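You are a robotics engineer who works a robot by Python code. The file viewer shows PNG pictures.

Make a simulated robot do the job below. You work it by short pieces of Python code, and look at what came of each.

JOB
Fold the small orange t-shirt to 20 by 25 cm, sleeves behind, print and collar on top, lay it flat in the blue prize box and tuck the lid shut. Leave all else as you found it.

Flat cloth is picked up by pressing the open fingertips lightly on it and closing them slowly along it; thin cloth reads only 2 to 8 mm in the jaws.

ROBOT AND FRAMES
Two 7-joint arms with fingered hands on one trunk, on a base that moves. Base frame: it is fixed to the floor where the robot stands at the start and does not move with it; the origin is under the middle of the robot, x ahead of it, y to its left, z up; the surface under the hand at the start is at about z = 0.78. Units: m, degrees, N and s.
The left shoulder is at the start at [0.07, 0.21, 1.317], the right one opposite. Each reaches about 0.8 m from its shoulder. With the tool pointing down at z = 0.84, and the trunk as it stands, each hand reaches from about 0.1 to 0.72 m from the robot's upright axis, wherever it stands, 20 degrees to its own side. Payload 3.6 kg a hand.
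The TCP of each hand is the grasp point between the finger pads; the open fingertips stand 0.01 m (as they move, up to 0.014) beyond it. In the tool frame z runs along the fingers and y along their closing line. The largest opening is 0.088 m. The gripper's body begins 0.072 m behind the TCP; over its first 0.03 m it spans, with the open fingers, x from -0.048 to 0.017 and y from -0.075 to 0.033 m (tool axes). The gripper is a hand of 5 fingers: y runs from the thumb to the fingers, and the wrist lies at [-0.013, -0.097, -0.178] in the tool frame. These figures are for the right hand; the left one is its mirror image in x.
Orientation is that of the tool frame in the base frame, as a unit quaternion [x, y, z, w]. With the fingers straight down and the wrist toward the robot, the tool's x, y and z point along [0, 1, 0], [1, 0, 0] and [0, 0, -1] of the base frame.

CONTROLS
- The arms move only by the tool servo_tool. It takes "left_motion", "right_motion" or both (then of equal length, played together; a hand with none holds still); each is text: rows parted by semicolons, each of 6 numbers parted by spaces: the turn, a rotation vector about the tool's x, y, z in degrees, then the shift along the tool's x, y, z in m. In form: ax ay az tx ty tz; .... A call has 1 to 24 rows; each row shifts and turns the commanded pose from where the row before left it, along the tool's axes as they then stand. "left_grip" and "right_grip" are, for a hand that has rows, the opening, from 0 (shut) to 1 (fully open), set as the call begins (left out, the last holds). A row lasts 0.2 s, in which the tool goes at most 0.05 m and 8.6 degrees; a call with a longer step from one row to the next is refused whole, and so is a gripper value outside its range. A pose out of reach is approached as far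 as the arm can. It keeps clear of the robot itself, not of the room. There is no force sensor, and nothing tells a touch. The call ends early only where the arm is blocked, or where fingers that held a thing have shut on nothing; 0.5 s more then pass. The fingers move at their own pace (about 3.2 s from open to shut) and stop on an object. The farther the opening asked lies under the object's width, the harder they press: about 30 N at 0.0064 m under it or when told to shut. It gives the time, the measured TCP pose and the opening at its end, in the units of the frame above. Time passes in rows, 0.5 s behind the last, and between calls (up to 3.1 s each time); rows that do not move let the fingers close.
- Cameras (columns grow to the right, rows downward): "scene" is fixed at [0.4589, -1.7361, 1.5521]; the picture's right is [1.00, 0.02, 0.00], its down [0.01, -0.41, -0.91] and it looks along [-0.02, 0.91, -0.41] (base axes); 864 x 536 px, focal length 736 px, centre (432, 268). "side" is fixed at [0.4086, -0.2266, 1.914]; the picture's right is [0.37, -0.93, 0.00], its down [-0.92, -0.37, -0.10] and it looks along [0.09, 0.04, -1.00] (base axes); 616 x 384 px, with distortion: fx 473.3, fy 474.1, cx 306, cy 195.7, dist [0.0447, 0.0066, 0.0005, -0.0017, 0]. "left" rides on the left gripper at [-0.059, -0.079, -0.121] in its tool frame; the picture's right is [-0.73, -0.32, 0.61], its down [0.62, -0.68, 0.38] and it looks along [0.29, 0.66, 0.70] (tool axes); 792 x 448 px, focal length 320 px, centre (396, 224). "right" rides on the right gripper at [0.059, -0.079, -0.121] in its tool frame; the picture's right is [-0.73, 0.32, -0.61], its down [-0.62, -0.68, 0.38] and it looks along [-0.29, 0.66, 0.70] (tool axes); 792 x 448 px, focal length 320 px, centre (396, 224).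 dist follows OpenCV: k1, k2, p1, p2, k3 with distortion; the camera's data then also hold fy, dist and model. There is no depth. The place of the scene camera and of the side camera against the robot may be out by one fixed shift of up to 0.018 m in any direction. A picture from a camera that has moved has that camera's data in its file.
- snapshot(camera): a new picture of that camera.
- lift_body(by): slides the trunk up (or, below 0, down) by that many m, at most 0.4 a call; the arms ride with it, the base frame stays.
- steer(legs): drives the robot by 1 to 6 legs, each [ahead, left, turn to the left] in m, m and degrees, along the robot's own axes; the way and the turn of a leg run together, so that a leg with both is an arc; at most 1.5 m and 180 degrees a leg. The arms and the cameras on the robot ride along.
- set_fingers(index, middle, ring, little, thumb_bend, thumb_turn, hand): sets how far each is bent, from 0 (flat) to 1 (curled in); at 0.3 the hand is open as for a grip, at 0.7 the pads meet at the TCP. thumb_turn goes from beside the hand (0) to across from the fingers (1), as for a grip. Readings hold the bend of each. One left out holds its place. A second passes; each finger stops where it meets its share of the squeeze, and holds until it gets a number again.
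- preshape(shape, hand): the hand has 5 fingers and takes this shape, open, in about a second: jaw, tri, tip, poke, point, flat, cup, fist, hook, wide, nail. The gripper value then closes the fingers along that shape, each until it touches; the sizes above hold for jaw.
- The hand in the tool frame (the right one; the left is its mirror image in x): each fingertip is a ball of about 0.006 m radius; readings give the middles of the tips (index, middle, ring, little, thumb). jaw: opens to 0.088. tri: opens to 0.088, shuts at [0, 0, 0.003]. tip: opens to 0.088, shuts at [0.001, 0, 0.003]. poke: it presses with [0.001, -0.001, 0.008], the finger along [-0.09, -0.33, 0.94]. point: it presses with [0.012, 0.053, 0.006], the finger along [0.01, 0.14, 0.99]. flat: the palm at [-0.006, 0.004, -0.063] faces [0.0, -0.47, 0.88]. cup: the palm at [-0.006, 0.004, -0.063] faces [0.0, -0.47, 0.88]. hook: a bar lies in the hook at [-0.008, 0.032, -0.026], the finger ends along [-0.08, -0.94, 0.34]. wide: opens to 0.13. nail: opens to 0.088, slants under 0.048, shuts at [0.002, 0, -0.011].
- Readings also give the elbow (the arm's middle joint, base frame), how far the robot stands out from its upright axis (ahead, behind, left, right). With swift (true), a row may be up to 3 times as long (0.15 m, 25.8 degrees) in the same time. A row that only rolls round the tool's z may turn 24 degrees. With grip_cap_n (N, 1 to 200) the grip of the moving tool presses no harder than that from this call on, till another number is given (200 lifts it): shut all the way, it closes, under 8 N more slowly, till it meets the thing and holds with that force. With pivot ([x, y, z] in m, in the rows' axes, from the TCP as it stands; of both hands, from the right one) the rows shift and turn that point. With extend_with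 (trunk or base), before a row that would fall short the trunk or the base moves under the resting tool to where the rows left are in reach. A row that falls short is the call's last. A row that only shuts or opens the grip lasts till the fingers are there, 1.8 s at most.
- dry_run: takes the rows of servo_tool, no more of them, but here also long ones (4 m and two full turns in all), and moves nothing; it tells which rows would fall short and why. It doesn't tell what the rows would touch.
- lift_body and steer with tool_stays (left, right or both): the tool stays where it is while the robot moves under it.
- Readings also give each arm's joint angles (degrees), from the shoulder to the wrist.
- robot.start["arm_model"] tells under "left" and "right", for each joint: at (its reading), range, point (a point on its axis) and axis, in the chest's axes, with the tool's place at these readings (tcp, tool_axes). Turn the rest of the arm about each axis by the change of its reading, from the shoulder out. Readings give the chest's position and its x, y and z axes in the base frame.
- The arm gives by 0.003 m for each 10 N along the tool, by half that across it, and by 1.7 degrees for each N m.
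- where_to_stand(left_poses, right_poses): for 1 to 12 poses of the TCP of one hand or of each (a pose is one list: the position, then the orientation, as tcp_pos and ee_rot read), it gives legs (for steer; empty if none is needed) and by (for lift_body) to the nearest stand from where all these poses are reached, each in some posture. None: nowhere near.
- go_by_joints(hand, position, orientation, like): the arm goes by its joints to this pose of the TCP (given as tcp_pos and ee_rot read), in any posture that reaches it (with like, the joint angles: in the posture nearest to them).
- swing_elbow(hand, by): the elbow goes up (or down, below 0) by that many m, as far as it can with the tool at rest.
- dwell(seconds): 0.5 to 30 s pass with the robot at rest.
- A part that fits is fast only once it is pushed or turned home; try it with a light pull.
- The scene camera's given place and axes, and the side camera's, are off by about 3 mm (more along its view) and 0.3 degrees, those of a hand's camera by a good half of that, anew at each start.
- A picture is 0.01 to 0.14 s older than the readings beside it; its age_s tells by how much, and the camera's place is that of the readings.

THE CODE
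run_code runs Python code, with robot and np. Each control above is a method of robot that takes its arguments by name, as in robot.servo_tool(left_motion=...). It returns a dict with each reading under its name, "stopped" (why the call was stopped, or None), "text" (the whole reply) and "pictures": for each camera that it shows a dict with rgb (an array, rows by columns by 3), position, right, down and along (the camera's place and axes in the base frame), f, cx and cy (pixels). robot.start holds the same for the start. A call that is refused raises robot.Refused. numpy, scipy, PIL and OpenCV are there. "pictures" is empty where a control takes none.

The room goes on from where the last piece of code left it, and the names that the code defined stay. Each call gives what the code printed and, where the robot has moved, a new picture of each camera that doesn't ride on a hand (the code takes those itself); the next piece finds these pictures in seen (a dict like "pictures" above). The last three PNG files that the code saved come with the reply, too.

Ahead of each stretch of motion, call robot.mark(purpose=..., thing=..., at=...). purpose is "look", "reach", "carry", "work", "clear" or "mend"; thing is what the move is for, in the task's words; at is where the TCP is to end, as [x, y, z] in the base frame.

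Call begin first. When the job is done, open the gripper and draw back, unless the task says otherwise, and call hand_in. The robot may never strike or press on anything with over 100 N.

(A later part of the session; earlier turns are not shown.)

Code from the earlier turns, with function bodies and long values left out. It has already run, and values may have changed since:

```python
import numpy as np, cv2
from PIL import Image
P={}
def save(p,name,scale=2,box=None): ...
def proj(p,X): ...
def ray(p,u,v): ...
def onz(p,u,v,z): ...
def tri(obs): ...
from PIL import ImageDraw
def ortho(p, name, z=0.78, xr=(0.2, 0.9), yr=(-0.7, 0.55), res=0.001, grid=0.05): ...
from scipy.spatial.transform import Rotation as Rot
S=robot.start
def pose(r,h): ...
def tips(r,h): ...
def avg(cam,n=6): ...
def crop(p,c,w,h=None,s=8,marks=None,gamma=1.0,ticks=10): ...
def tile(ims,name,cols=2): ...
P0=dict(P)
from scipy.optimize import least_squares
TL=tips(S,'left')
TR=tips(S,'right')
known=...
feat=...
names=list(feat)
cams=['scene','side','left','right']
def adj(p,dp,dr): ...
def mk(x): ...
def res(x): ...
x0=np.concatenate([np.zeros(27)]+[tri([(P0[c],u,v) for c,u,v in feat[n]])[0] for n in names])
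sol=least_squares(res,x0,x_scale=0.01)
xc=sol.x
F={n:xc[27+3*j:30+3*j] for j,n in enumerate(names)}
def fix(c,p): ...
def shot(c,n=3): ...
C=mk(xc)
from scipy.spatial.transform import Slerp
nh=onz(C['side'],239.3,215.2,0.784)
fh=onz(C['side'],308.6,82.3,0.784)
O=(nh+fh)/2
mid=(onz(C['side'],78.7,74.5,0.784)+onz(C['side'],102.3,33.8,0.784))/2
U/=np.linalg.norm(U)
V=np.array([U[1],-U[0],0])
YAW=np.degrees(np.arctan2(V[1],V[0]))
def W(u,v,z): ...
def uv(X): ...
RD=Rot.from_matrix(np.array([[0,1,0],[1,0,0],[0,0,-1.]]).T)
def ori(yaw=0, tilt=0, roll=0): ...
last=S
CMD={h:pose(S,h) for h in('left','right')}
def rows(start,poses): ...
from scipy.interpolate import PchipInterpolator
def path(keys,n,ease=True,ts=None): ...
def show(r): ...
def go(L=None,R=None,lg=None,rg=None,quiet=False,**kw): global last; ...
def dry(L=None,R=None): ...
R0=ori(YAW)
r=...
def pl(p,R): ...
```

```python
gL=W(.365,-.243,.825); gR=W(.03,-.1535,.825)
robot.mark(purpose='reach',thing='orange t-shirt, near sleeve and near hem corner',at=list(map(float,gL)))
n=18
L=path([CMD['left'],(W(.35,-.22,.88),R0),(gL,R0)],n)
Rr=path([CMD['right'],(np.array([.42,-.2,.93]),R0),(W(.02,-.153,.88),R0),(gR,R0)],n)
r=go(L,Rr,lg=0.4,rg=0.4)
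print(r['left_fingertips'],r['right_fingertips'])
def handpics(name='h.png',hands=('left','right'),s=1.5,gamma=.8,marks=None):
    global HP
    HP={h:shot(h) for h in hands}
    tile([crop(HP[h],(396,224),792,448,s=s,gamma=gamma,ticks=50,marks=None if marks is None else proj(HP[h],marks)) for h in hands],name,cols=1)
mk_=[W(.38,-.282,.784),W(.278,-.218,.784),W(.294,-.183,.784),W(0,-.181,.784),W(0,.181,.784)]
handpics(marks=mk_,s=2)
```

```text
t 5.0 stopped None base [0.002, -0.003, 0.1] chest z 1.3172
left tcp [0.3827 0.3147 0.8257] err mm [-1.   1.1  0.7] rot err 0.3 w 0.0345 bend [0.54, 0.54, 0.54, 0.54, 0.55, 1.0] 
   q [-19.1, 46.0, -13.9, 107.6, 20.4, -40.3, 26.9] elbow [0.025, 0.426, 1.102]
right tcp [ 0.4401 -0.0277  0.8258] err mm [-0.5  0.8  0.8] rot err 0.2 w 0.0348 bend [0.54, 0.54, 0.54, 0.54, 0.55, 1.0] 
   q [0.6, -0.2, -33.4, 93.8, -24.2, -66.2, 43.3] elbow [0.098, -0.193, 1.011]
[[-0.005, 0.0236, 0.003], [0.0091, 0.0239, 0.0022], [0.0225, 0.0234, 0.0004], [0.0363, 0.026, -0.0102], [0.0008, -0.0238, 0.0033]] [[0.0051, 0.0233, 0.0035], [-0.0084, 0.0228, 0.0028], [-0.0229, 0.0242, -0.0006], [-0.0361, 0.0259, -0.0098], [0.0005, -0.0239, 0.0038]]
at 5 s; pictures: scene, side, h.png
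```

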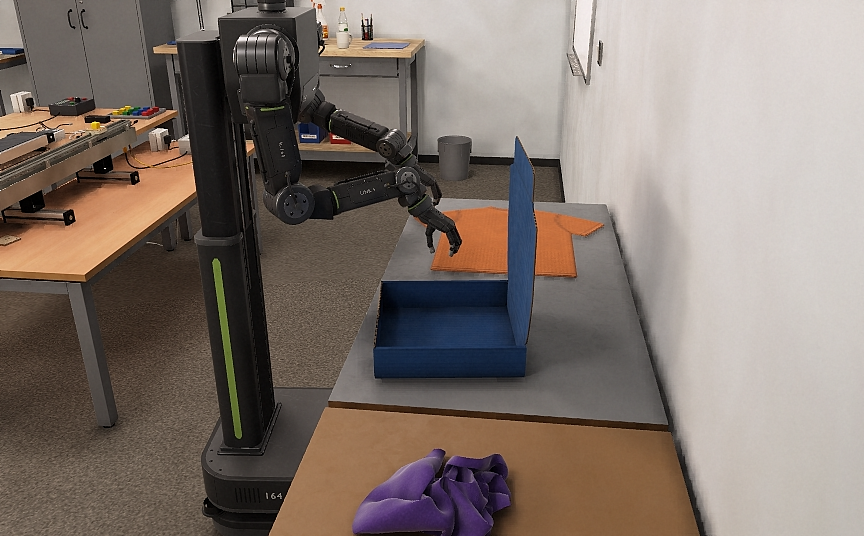

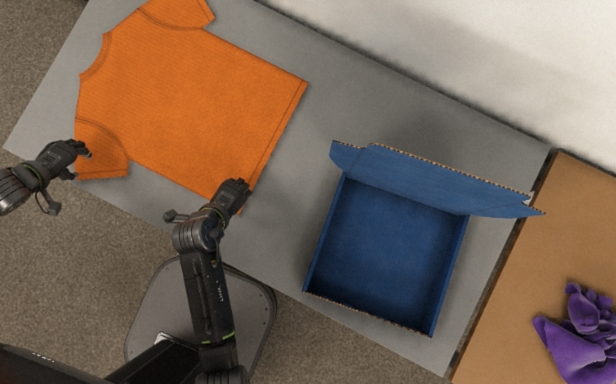

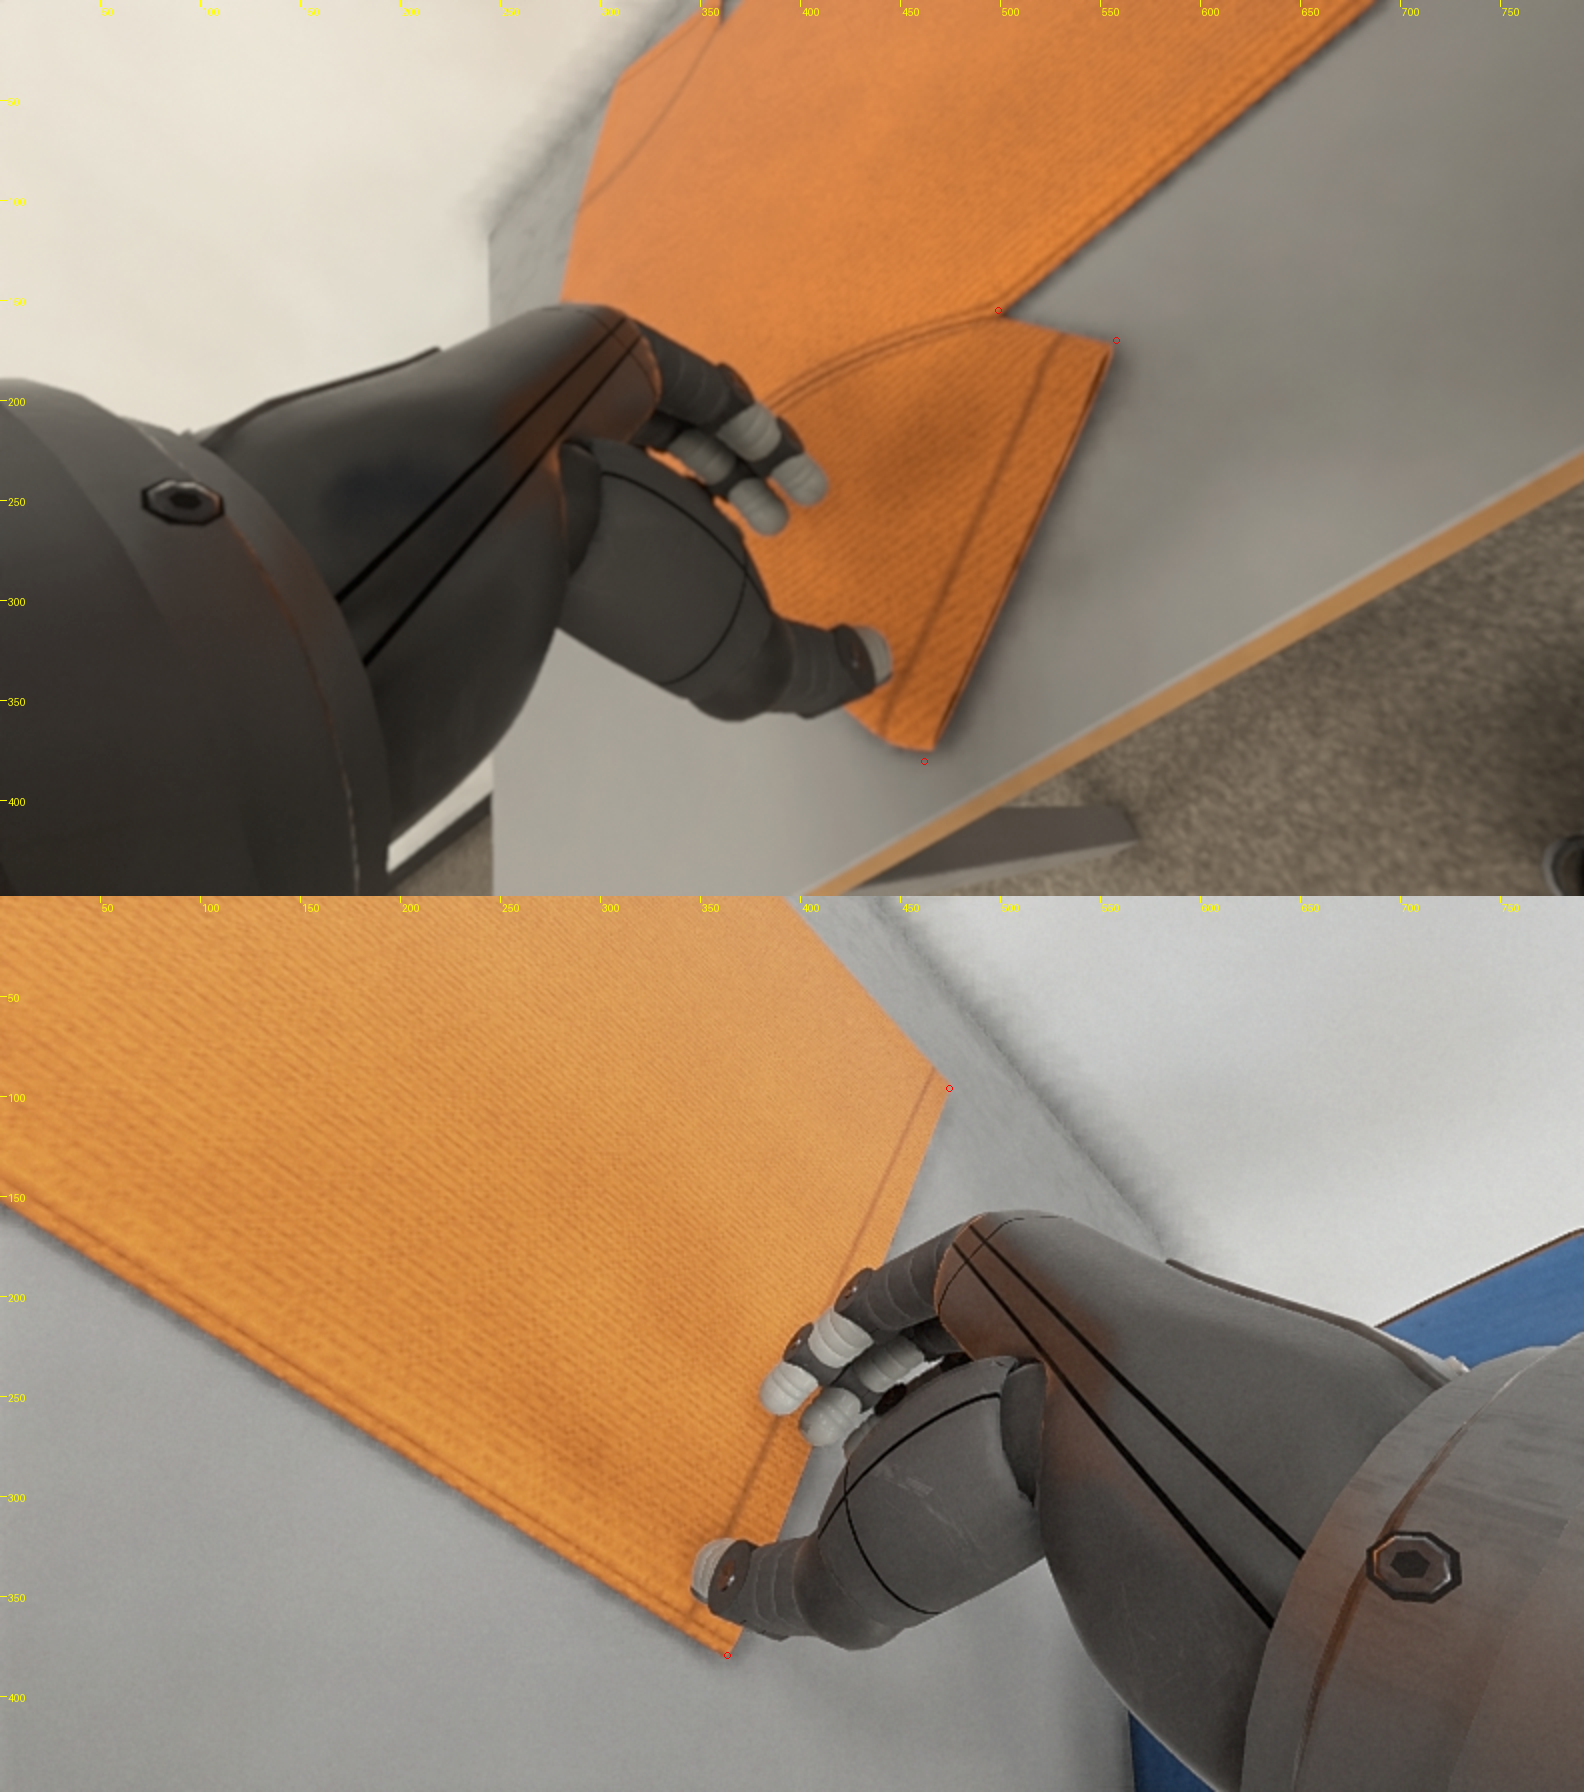

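```python
for q in [(569,421),(561,403)]: X=onz(HP['left'],*q,0); print('leg',X.round(3),uv(X).round(3))
for q in [(780,440),(772,430),(790,420)]: print('base corner',onz(HP['left'],*q,0.08).round(3))
for q in [(600,330),(750,247),(450,410)]: print('edge',uv(onz(HP['left'],*q,0.78)).round(3))
for q in [(245,120),(246,400)]: print('end',uv(onz(HP['left'],*q,0.78)).round(3))
sd=shot('side'); sc=shot('scene')
for q in [(450,376),(552,149)]: print('tbl',onz(sd,*q,0.78).round(3),uv(onz(sd,*q,0.78)).round(3))
for q in [(605,204.5),(668,425)]: print('back',uv(onz(sc,*q,0.78)).round(3))
_=ortho(sd,'a.png',z=0.3,xr=(-0.3,0.4),yr=(-0.4,0.4))
_=ortho(sc,'b.png',z=0.3,xr=(-0.4,0.4),yr=(-0.4,0.4))
# cloth height from the hand cameras and the side camera
print(tri([(HP['left'],556.5,172.5),(sd,127.3,175.5)]),tri([(HP['left'],467,375),(sd,75.5,179.8)]),tri([(HP['left'],499,157),(sd,129,159.5)]))
print(tri([(HP['right'],364.5,380),(C['side'],239.3,215.2),(sc,429.5,268.5)]))
crop(HP['left'],(500,280),160,240,s=5).save('c.png')
```

```text
leg [0.367 0.471 0.   ] [ 0.52  -0.275  0.   ]
leg [0.403 0.461 0.   ] [ 0.513 -0.238  0.   ]
base corner [0.196 0.192 0.08 ]
base corner [0.209 0.189 0.08 ]
base corner [0.209 0.158 0.08 ]
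edge [ 0.314 -0.292  0.78 ]
edge [ 0.254 -0.292  0.78 ]
edge [ 0.395 -0.289  0.78 ]
end [0.563 0.278 0.78 ]
end [ 0.568 -0.209  0.78 ]
tbl [ 0.25  -0.643  0.78 ] [-0.6   -0.284  0.78 ]
tbl [ 0.833 -0.69   0.78 ] [-0.591  0.301  0.78 ]
back [0.559 0.301 0.78 ]
back [-0.589  0.301  0.78 ]
(array([0.40009596, 0.2256705 , 0.78317549]), [array([ 0.8, -0. ]), array([-0.1, -0.2])]) (array([0.34603402, 0.32777476, 0.78981791]), [array([-2.9,  0.7]), array([0.6, 0.4])]) (array([0.43661636, 0.23763194, 0.7825323 ]), [array([ 0.5, -0.1]), array([-0.1, -0.1])])
(array([ 0.40974532, -0.05591842,  0.78562503]), [array([0.9, 1.2]), array([-0.4,  0. ]), array([0.4, 0.1])])
at 5 s; pictures: a.png, b.png, c.png
```

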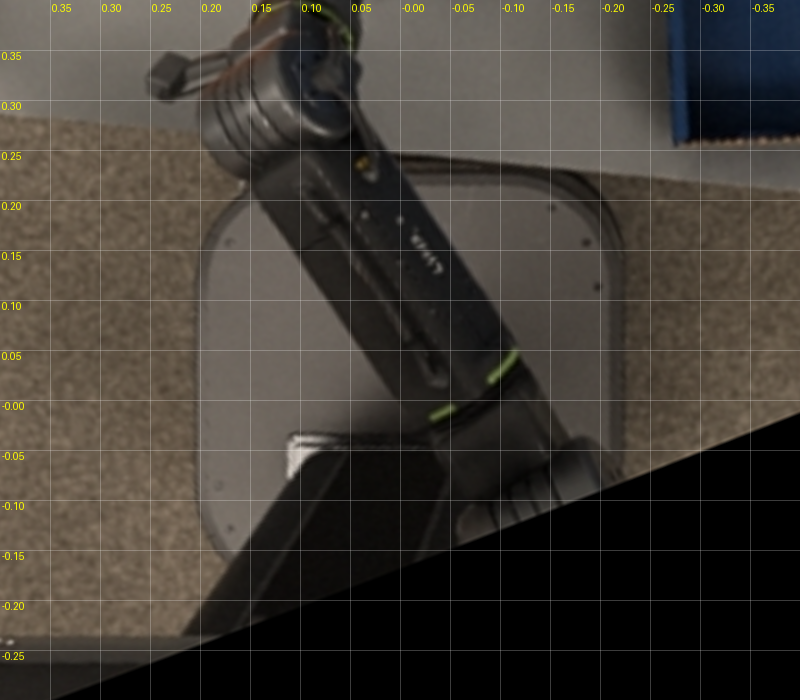

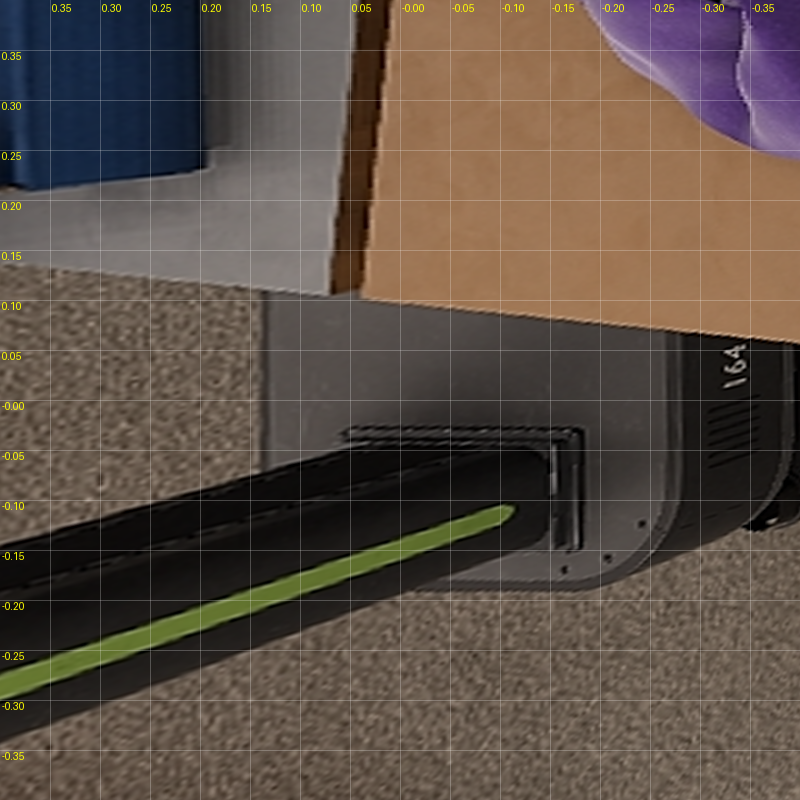

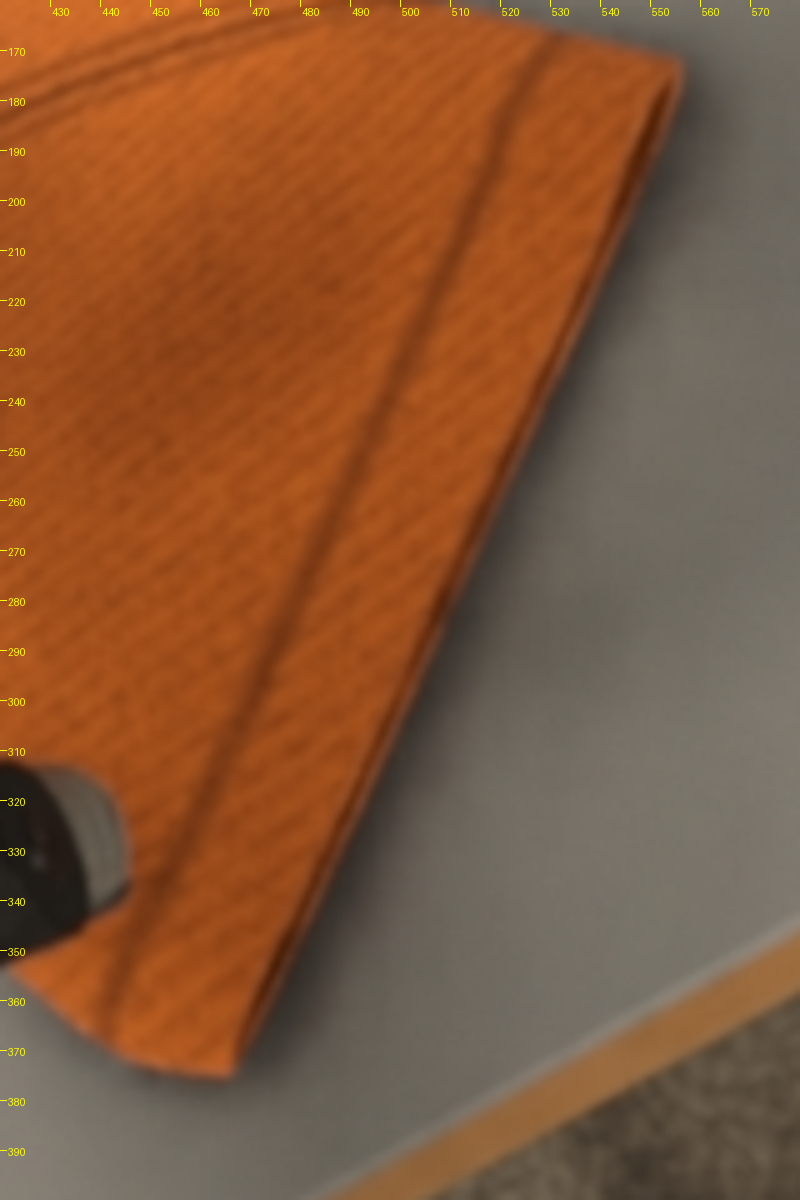

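```python
gL=W(.362,-.240,.790); gR=W(.03,-.1535,.790)
robot.mark(purpose='reach',thing='orange t-shirt, near sleeve and near hem corner',at=list(map(float,gL)))
L=path([CMD['left'],(gL,R0)],6); Rr=path([CMD['right'],(gR,R0)],6)
r=go(L,Rr)
print(r['left_fingertips'],r['right_fingertips'])
def near(name='h.png',hands=('left','right'),s=2.5,gamma=.8,w=400,h=340,marks=None):
    global HP
    HP={k:shot(k) for k in hands}
    tile([crop(HP[k],(420 if k=='left' else 372,278),w,h,s=s,gamma=gamma,ticks=50,marks=None if marks is None else proj(HP[k],marks)) for k in hands],name,cols=2)
near()
```

```text
t 6.6 stopped None base [0.002, -0.003, 0.1] chest z 1.3175
left tcp [0.3857 0.3114 0.7918] err mm [-0.7  1.1  1.8] rot err 0.2 w 0.0348 bend [0.54, 0.54, 0.54, 0.54, 0.55, 1.0] 
   q [-16.1, 42.3, -17.0, 100.1, 18.9, -36.0, 24.9] elbow [0.032, 0.41, 1.086]
right tcp [ 0.4395 -0.0281  0.7923] err mm [-1.1  0.4  2.3] rot err 0.1 w 0.035 bend [0.54, 0.54, 0.54, 0.54, 0.55, 1.0] 
   q [4.4, 4.1, -39.9, 86.6, -22.7, -62.5, 52.8] elbow [0.116, -0.214, 1.013]
[[-0.0054, 0.0237, 0.003], [0.0091, 0.0239, 0.0022], [0.0225, 0.0234, 0.0004], [0.0363, 0.026, -0.0102], [-0.0001, -0.0251, 0.0031]] [[0.0047, 0.0242, 0.0031], [-0.0084, 0.0228, 0.0028], [-0.0229, 0.0242, -0.0006], [-0.0361, 0.0259, -0.0098], [0.0005, -0.0239, 0.0038]]
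at 7 s; pictures: scene, side, h.png
```

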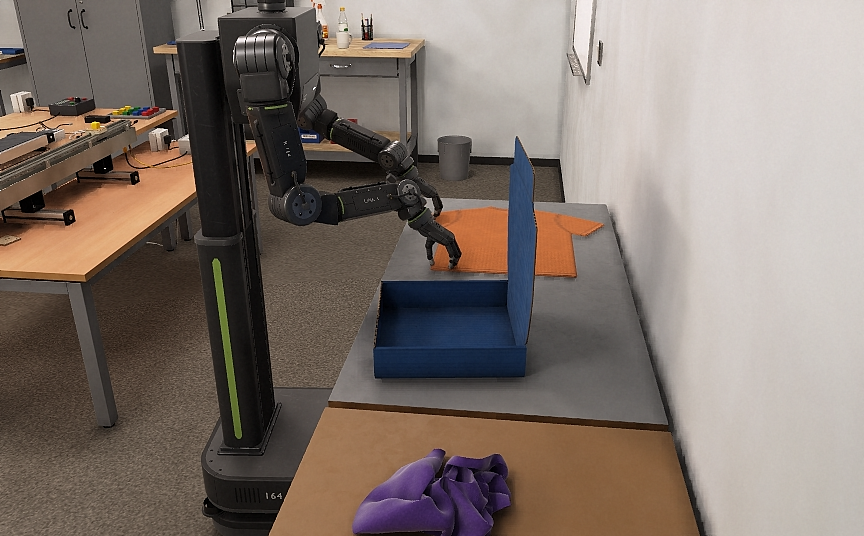

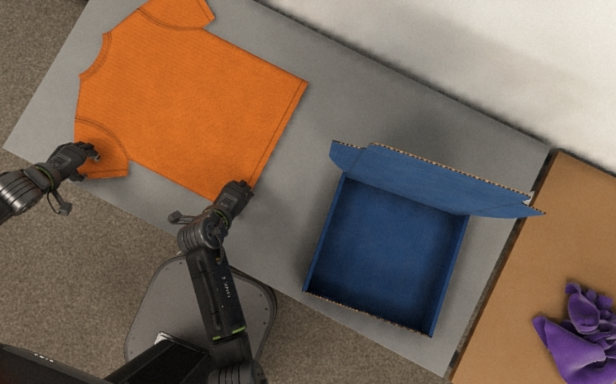

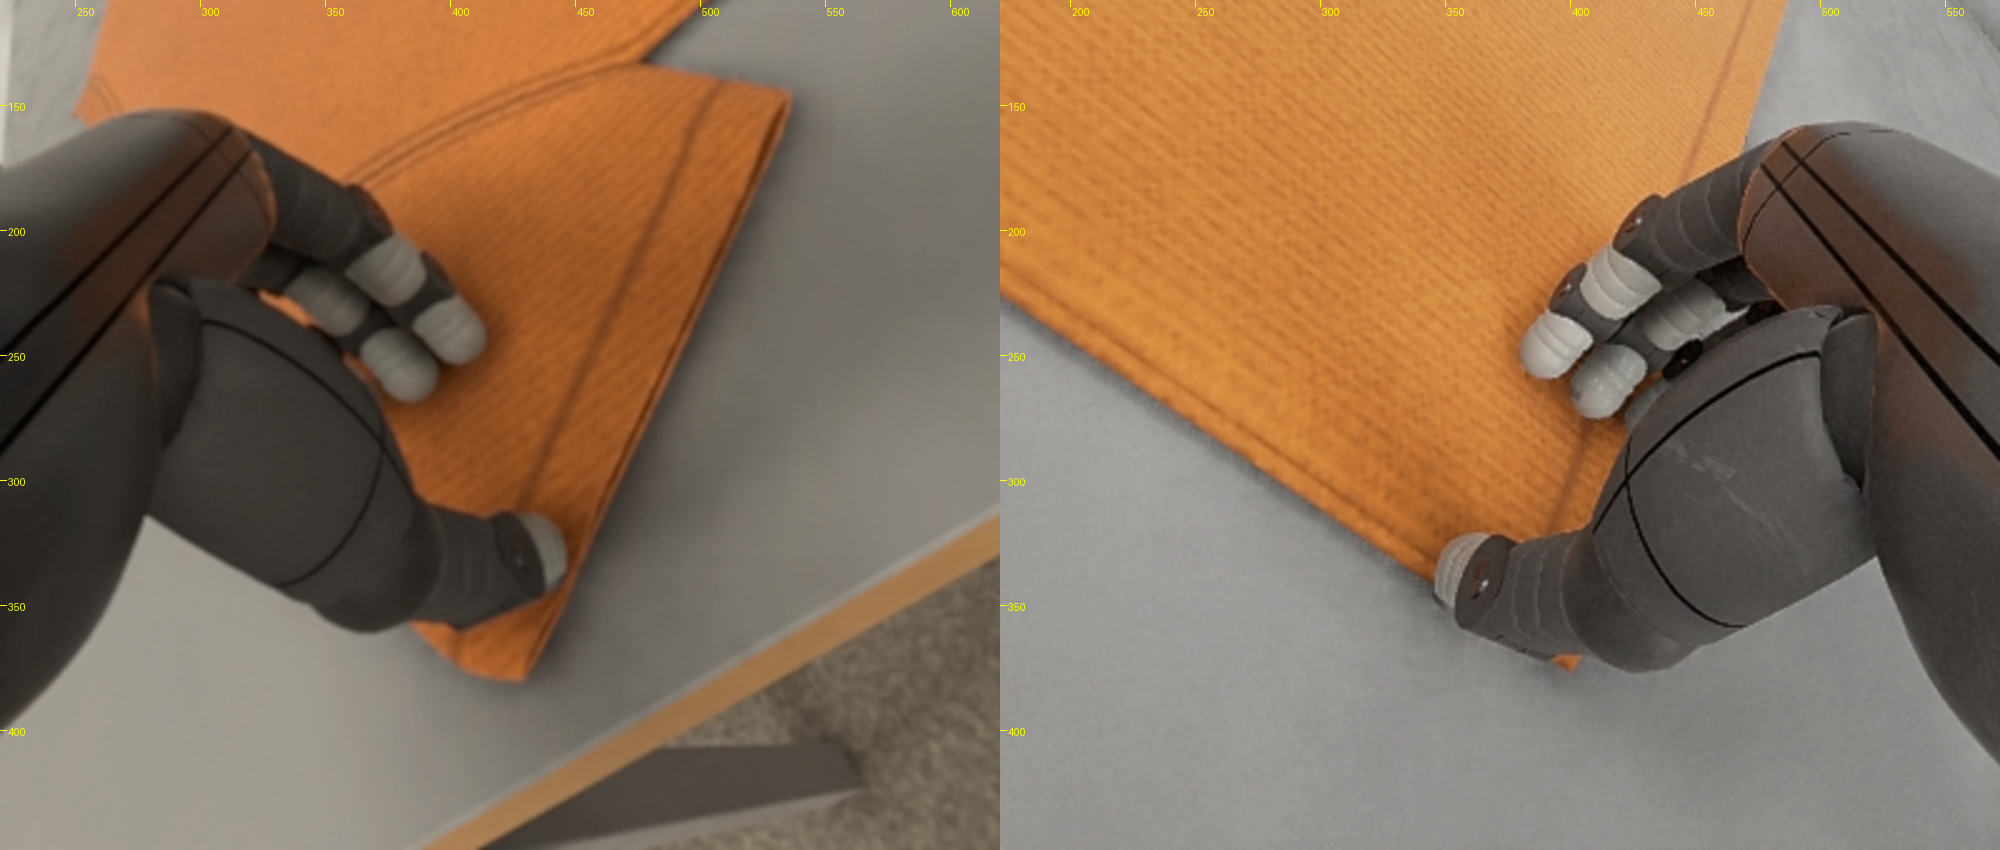

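```python
robot.mark(purpose='work',thing='orange t-shirt, pinch the near side',at=list(map(float,gL+V*0.014)))
def closing(g,d,R,n=5,dz=-0.001,still=4):
    return [(g+d*min(1,(i+1)/n)+np.array([0,0,dz*min(1,(i+1)/2)]),R) for i in range(n+still)]
r=go(closing(gL,V*0.014,R0),closing(gR,V*0.014,R0),lg=0,rg=0)
print(r['left_fingertips'],r['right_fingertips'])
near()
```

```text
t 9.0 stopped None base [0.002, -0.003, 0.1] chest z 1.3172
left tcp [0.3998 0.31   0.792 ] err mm [-0.6  1.   3. ] rot err 0.4 w 0.0 bend [0.69, 0.71, 0.72, 0.72, 0.7, 1.0] 
   q [-12.9, 41.7, -18.3, 98.2, 19.8, -36.6, 24.0] elbow [0.044, 0.408, 1.082]
right tcp [ 0.4535 -0.0292  0.7931] err mm [-1.   0.6  4.1] rot err 0.0 w 0.0 bend [0.67, 0.7, 0.72, 0.72, 0.7, 1.0] 
   q [8.3, 5.6, -42.6, 84.2, -19.9, -62.8, 55.0] elbow [0.136, -0.221, 1.016]
[[-0.0066, 0.0029, 0.0034], [0.0085, 0.0027, 0.0039], [0.0234, -0.0011, 0.001], [0.0363, -0.0003, -0.0107], [-0.0004, -0.0061, 0.0028]] [[0.0046, 0.004, 0.0035], [-0.0089, 0.0041, 0.0037], [-0.0224, -0.0021, 0.0002], [-0.0348, -0.0003, -0.0101], [-0.0003, -0.0036, 0.0048]]
at 10 s; pictures: scene, side, h.png
```

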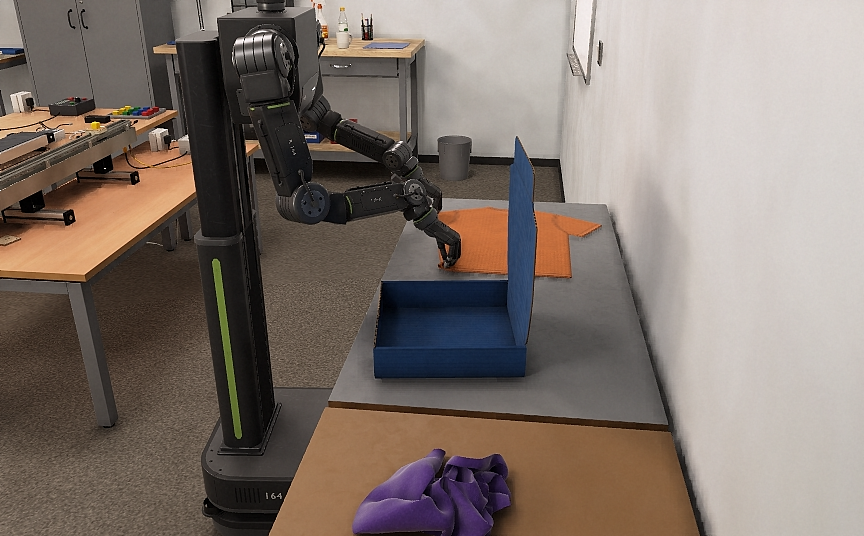

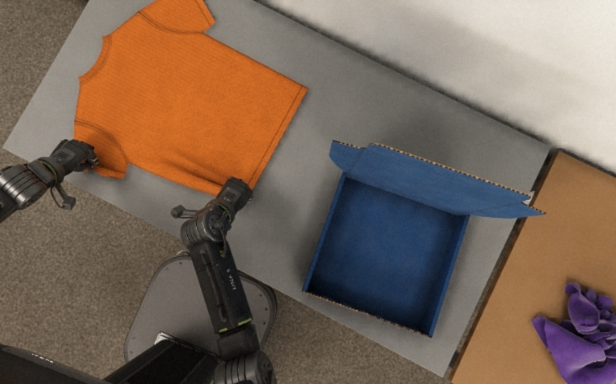

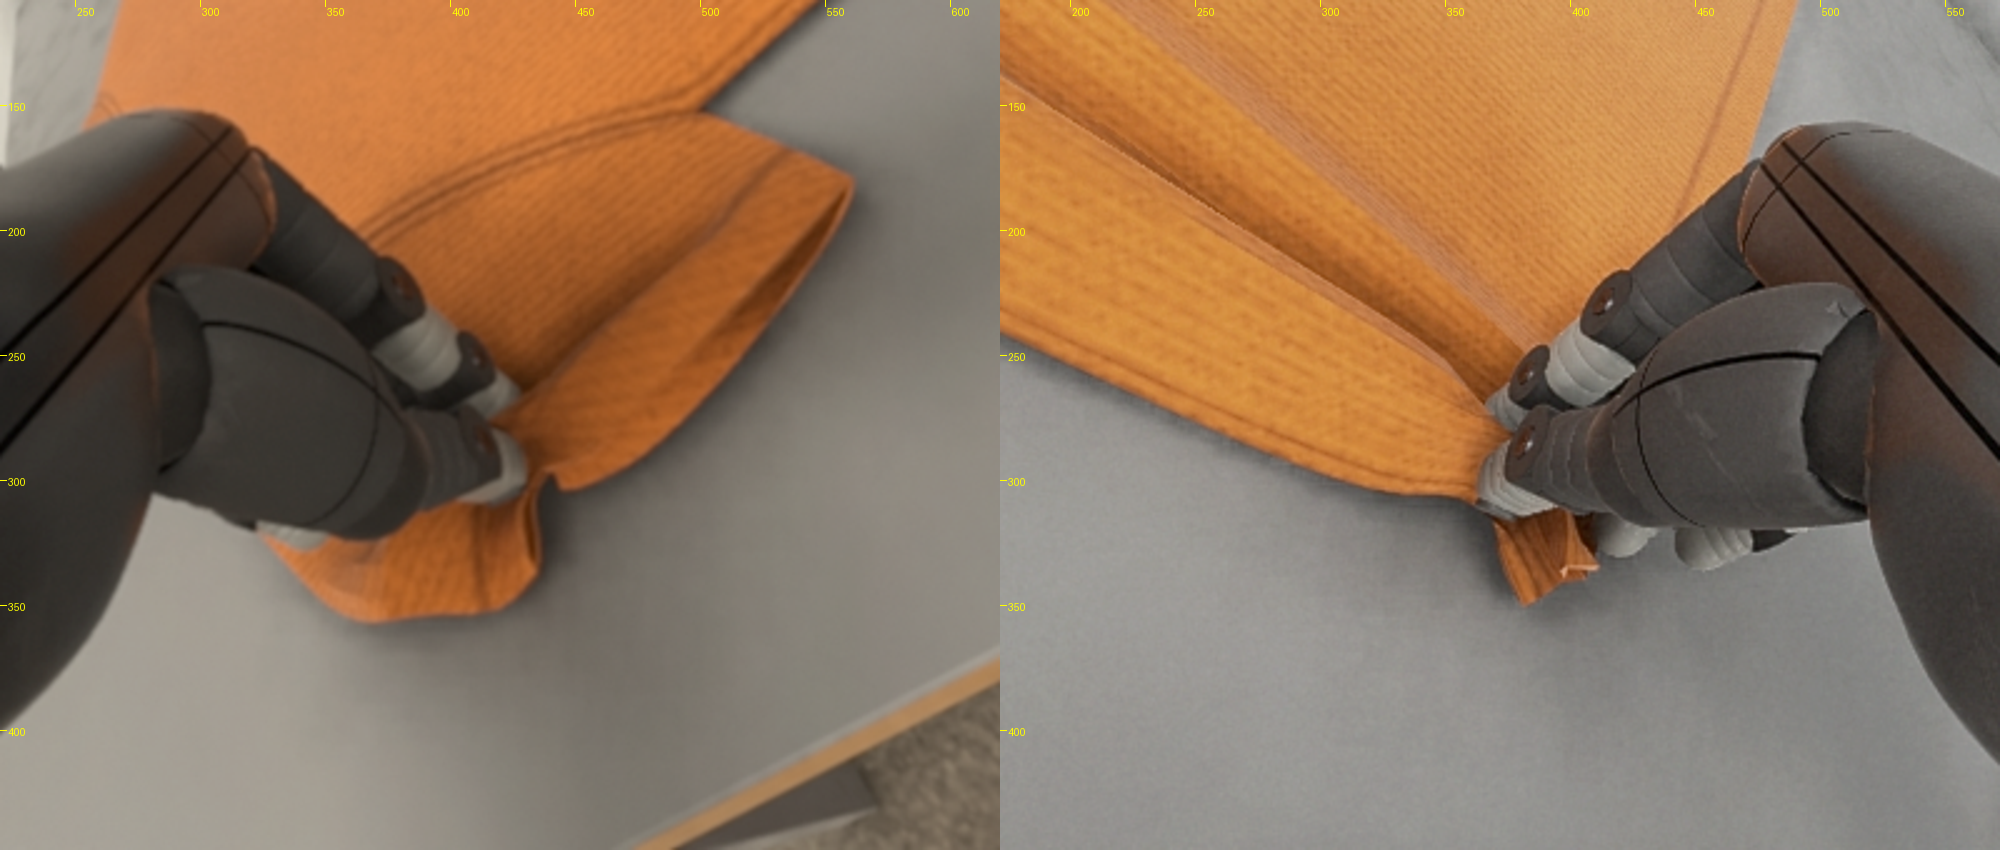

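```python
def smap(name='a.png',z=0.784,ur=(-0.1,0.58),vr=(-0.32,0.32),res=0.0006,p=None,gamma=1.0,marks=()):
    global sd
    if p is None: sd=shot('side',5); p=sd
    us=np.arange(ur[1],ur[0],-res); vs=np.arange(vr[1],vr[0],-res)
    Uu,Vv=np.meshgrid(us,vs)
    pts=O+Uu.reshape(-1,1)*U+Vv.reshape(-1,1)*V+np.array([0,0,z])
    q=proj(p,pts).astype(np.float32); q[((pts-p['position'])@p['along'])<0]=-10
    im=cv2.remap(p['rgb'],q[:,0].reshape(Uu.shape)-0.5,q[:,1].reshape(Uu.shape)-0.5,cv2.INTER_CUBIC)
    I=Image.fromarray((255*(im/255.)**gamma).astype(np.uint8)); D=ImageDraw.Draw(I,'RGBA')
    for v in np.arange(np.ceil(vr[0]/.05)*.05,vr[1],.05):
        y=(vr[1]-v)/res; D.line([(0,y),(I.width,y)],fill=(255,255,255,70)); D.text((2,y),'%.2f'%v,fill=(255,255,0,255))
    for u in np.arange(np.ceil(ur[0]/.05)*.05,ur[1],.05):
        c=(ur[1]-u)/res; D.line([(c,0),(c,I.height)],fill=(255,255,255,70)); D.text((c+2,2),'%.2f'%u,fill=(255,255,0,255))
    for m in marks:
        a=uv(m); c=(ur[1]-a[0])/res;y=(vr[1]-a[1])/res; D.ellipse([c-4,y-4,c+4,y+4],outline=(0,255,255,255))
    I.save(name)
    hsv=cv2.cvtColor(im,cv2.COLOR_RGB2HSV); m=(hsv[...,1]>110)&(hsv[...,0]<22)&(hsv[...,2]>70)
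    return m,us,vs
def profile(M,ul):
    m,us,vs=M
    for u in ul:
        j=np.argmin(abs(us-u)); k=np.where(m[:,j])[0]
        if len(k): print('u %.2f: v %.3f .. %.3f  width %.3f'%(u,vs[k[-1]],vs[k[0]],vs[k[0]]-vs[k[-1]]))
M=smap(); profile(M,[.02,.1,.2,.27,.46,.48])
```

```text
u 0.02: v -0.108 .. 0.169  width 0.277
u 0.10: v -0.173 .. 0.170  width 0.343
u 0.20: v -0.186 .. 0.172  width 0.358
u 0.27: v -0.191 .. 0.173  width 0.364
u 0.46: v -0.141 .. 0.123  width 0.264
u 0.48: v -0.089 .. 0.073  width 0.161
at 13 s; pictures: a.png
```

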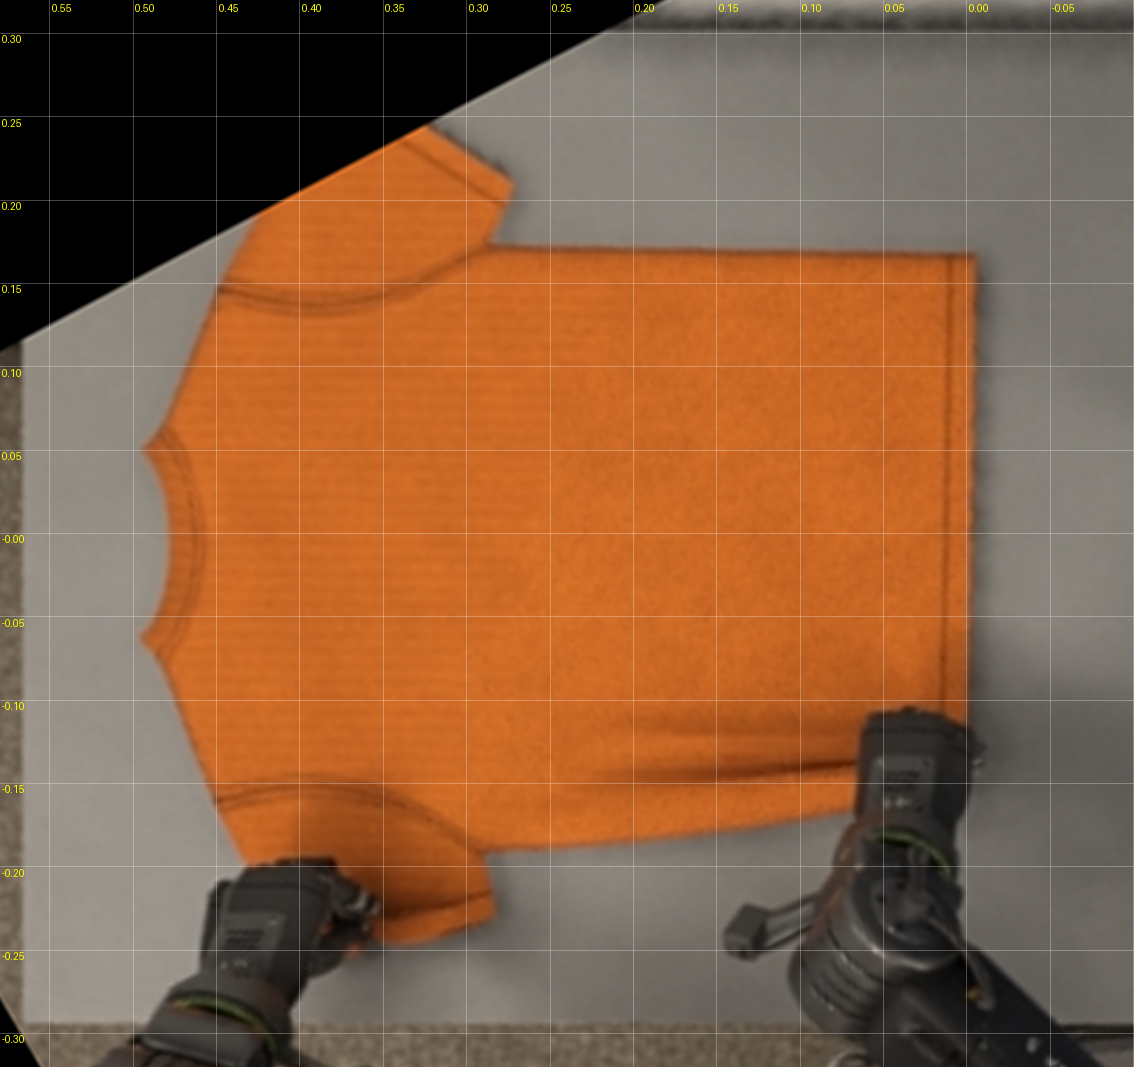

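```python
def arc(u,vf,rad,a0,a1,n,sgn=1,z0=0.790,k=0.88,R=None,u1=None):
    out=[]
    for i in range(1,n+1):
        a=np.radians(a0+(a1-a0)*i/n)
        out.append((W(u,vf-sgn*rad*np.cos(a),z0+k*rad*np.sin(a)),R if R is not None else R0))
    return out
L=arc(.362,-.108,.118,0,90,10); Rr=arc(.03,-.1115,.028,0,90,10,k=1.0)
robot.mark(purpose='work',thing='orange t-shirt, fold the near side over',at=list(map(float,L[-1][0])))
r=go(L,Rr)
near()
sc=shot('scene'); crop(sc,(490,230),200,120,s=6,ticks=20).save('s.png')
```

```text
t 15.8 stopped None base [0.002, -0.003, 0.1] chest z 1.3172
left tcp [0.517  0.2993 0.8941] err mm [-0.8  1.7  0.3] rot err 0.1 w 0.0 bend [0.69, 0.7, 0.72, 0.72, 0.7, 1.0] 
   q [10.5, 41.5, -21.7, 97.1, 30.8, -55.6, 19.0] elbow [0.14, 0.405, 1.089]
right tcp [ 0.4824 -0.0317  0.8193] err mm [0.  0.8 1.3] rot err 0.2 w 0.0 bend [0.67, 0.71, 0.72, 0.72, 0.7, 1.0] 
   q [11.9, 5.0, -40.7, 85.2, -16.4, -66.0, 51.2] elbow [0.155, -0.218, 1.021]
at 18 s; pictures: scene, side, h.png, s.png
```

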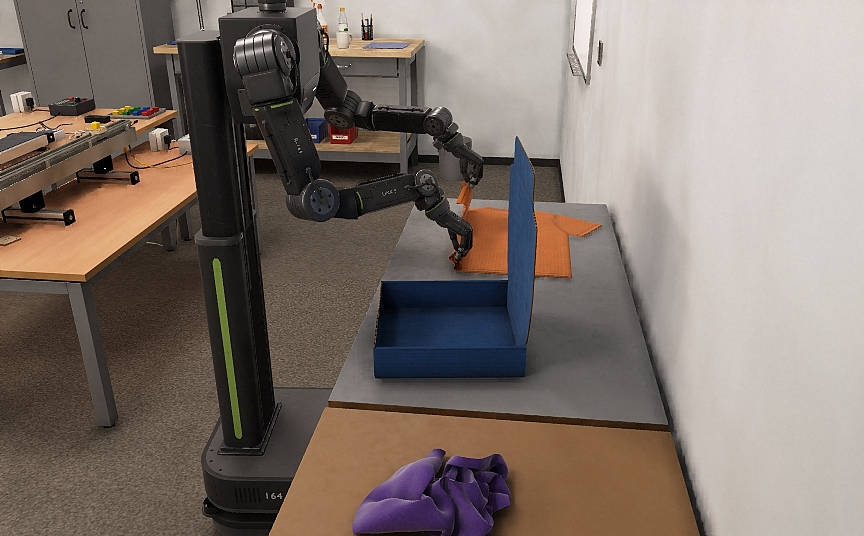

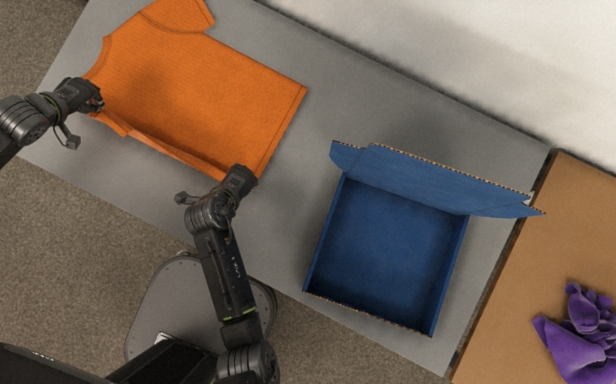

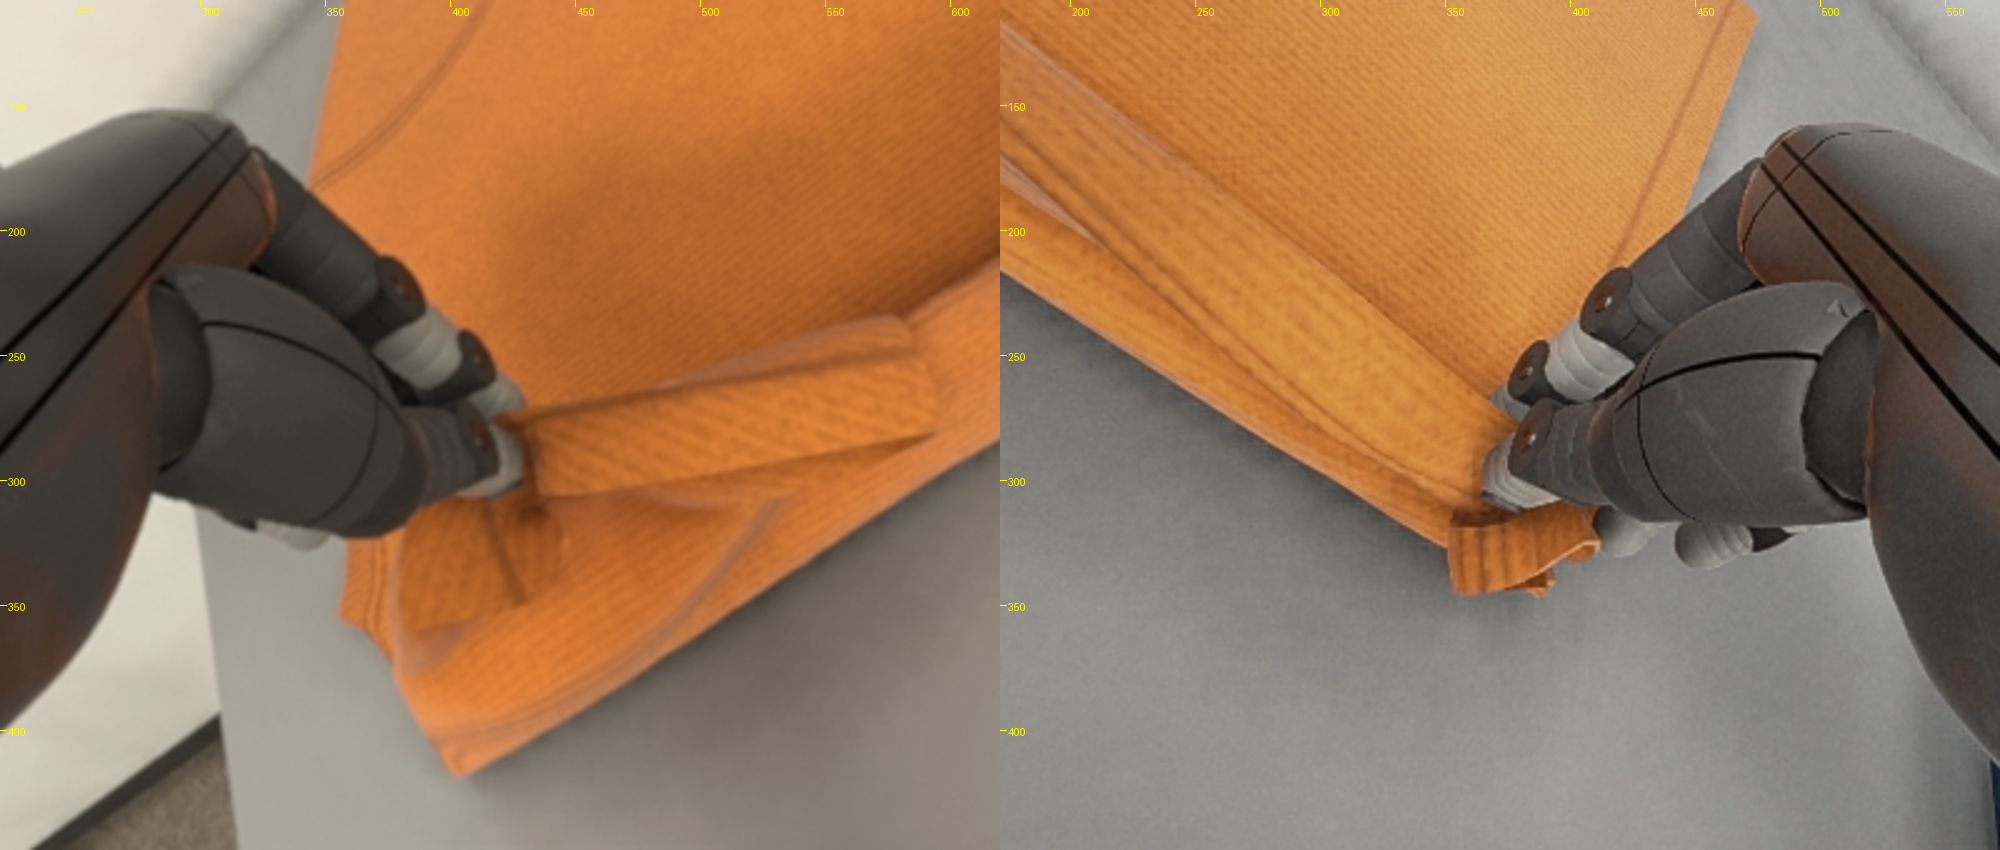

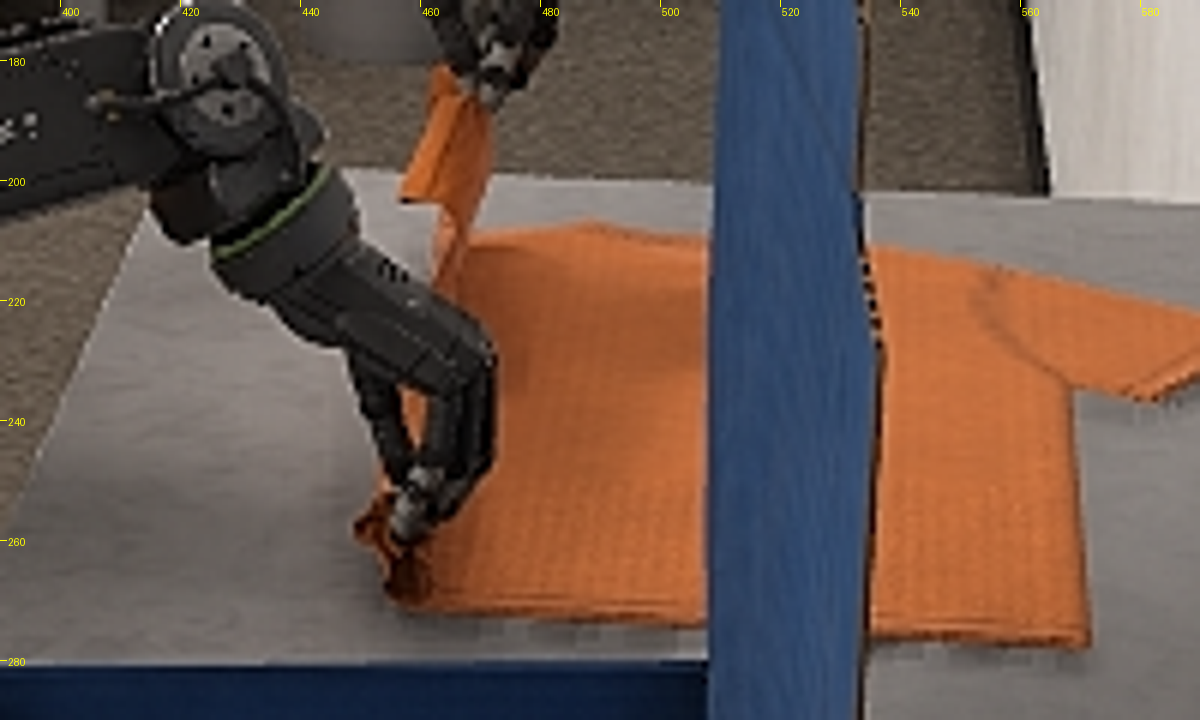

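```python
r=robot.snapshot(camera='side'); print(r['text'][:1500]); print(CMD['left'][0],CMD['right'][0])
M=smap(); profile(M,[.02,.1,.2,.27,.46,.48])
```

```text
taken
[0.51781408 0.29762549 0.89384   ] [ 0.48239995 -0.03249886  0.818     ]
u 0.02: v -0.077 .. 0.169  width 0.246
u 0.10: v -0.132 .. 0.171  width 0.303
u 0.20: v -0.133 .. 0.172  width 0.305
u 0.27: v -0.132 .. 0.173  width 0.305
u 0.46: v -0.063 .. 0.123  width 0.185
u 0.48: v -0.063 .. 0.073  width 0.136
at 21 s; pictures: a.png
```

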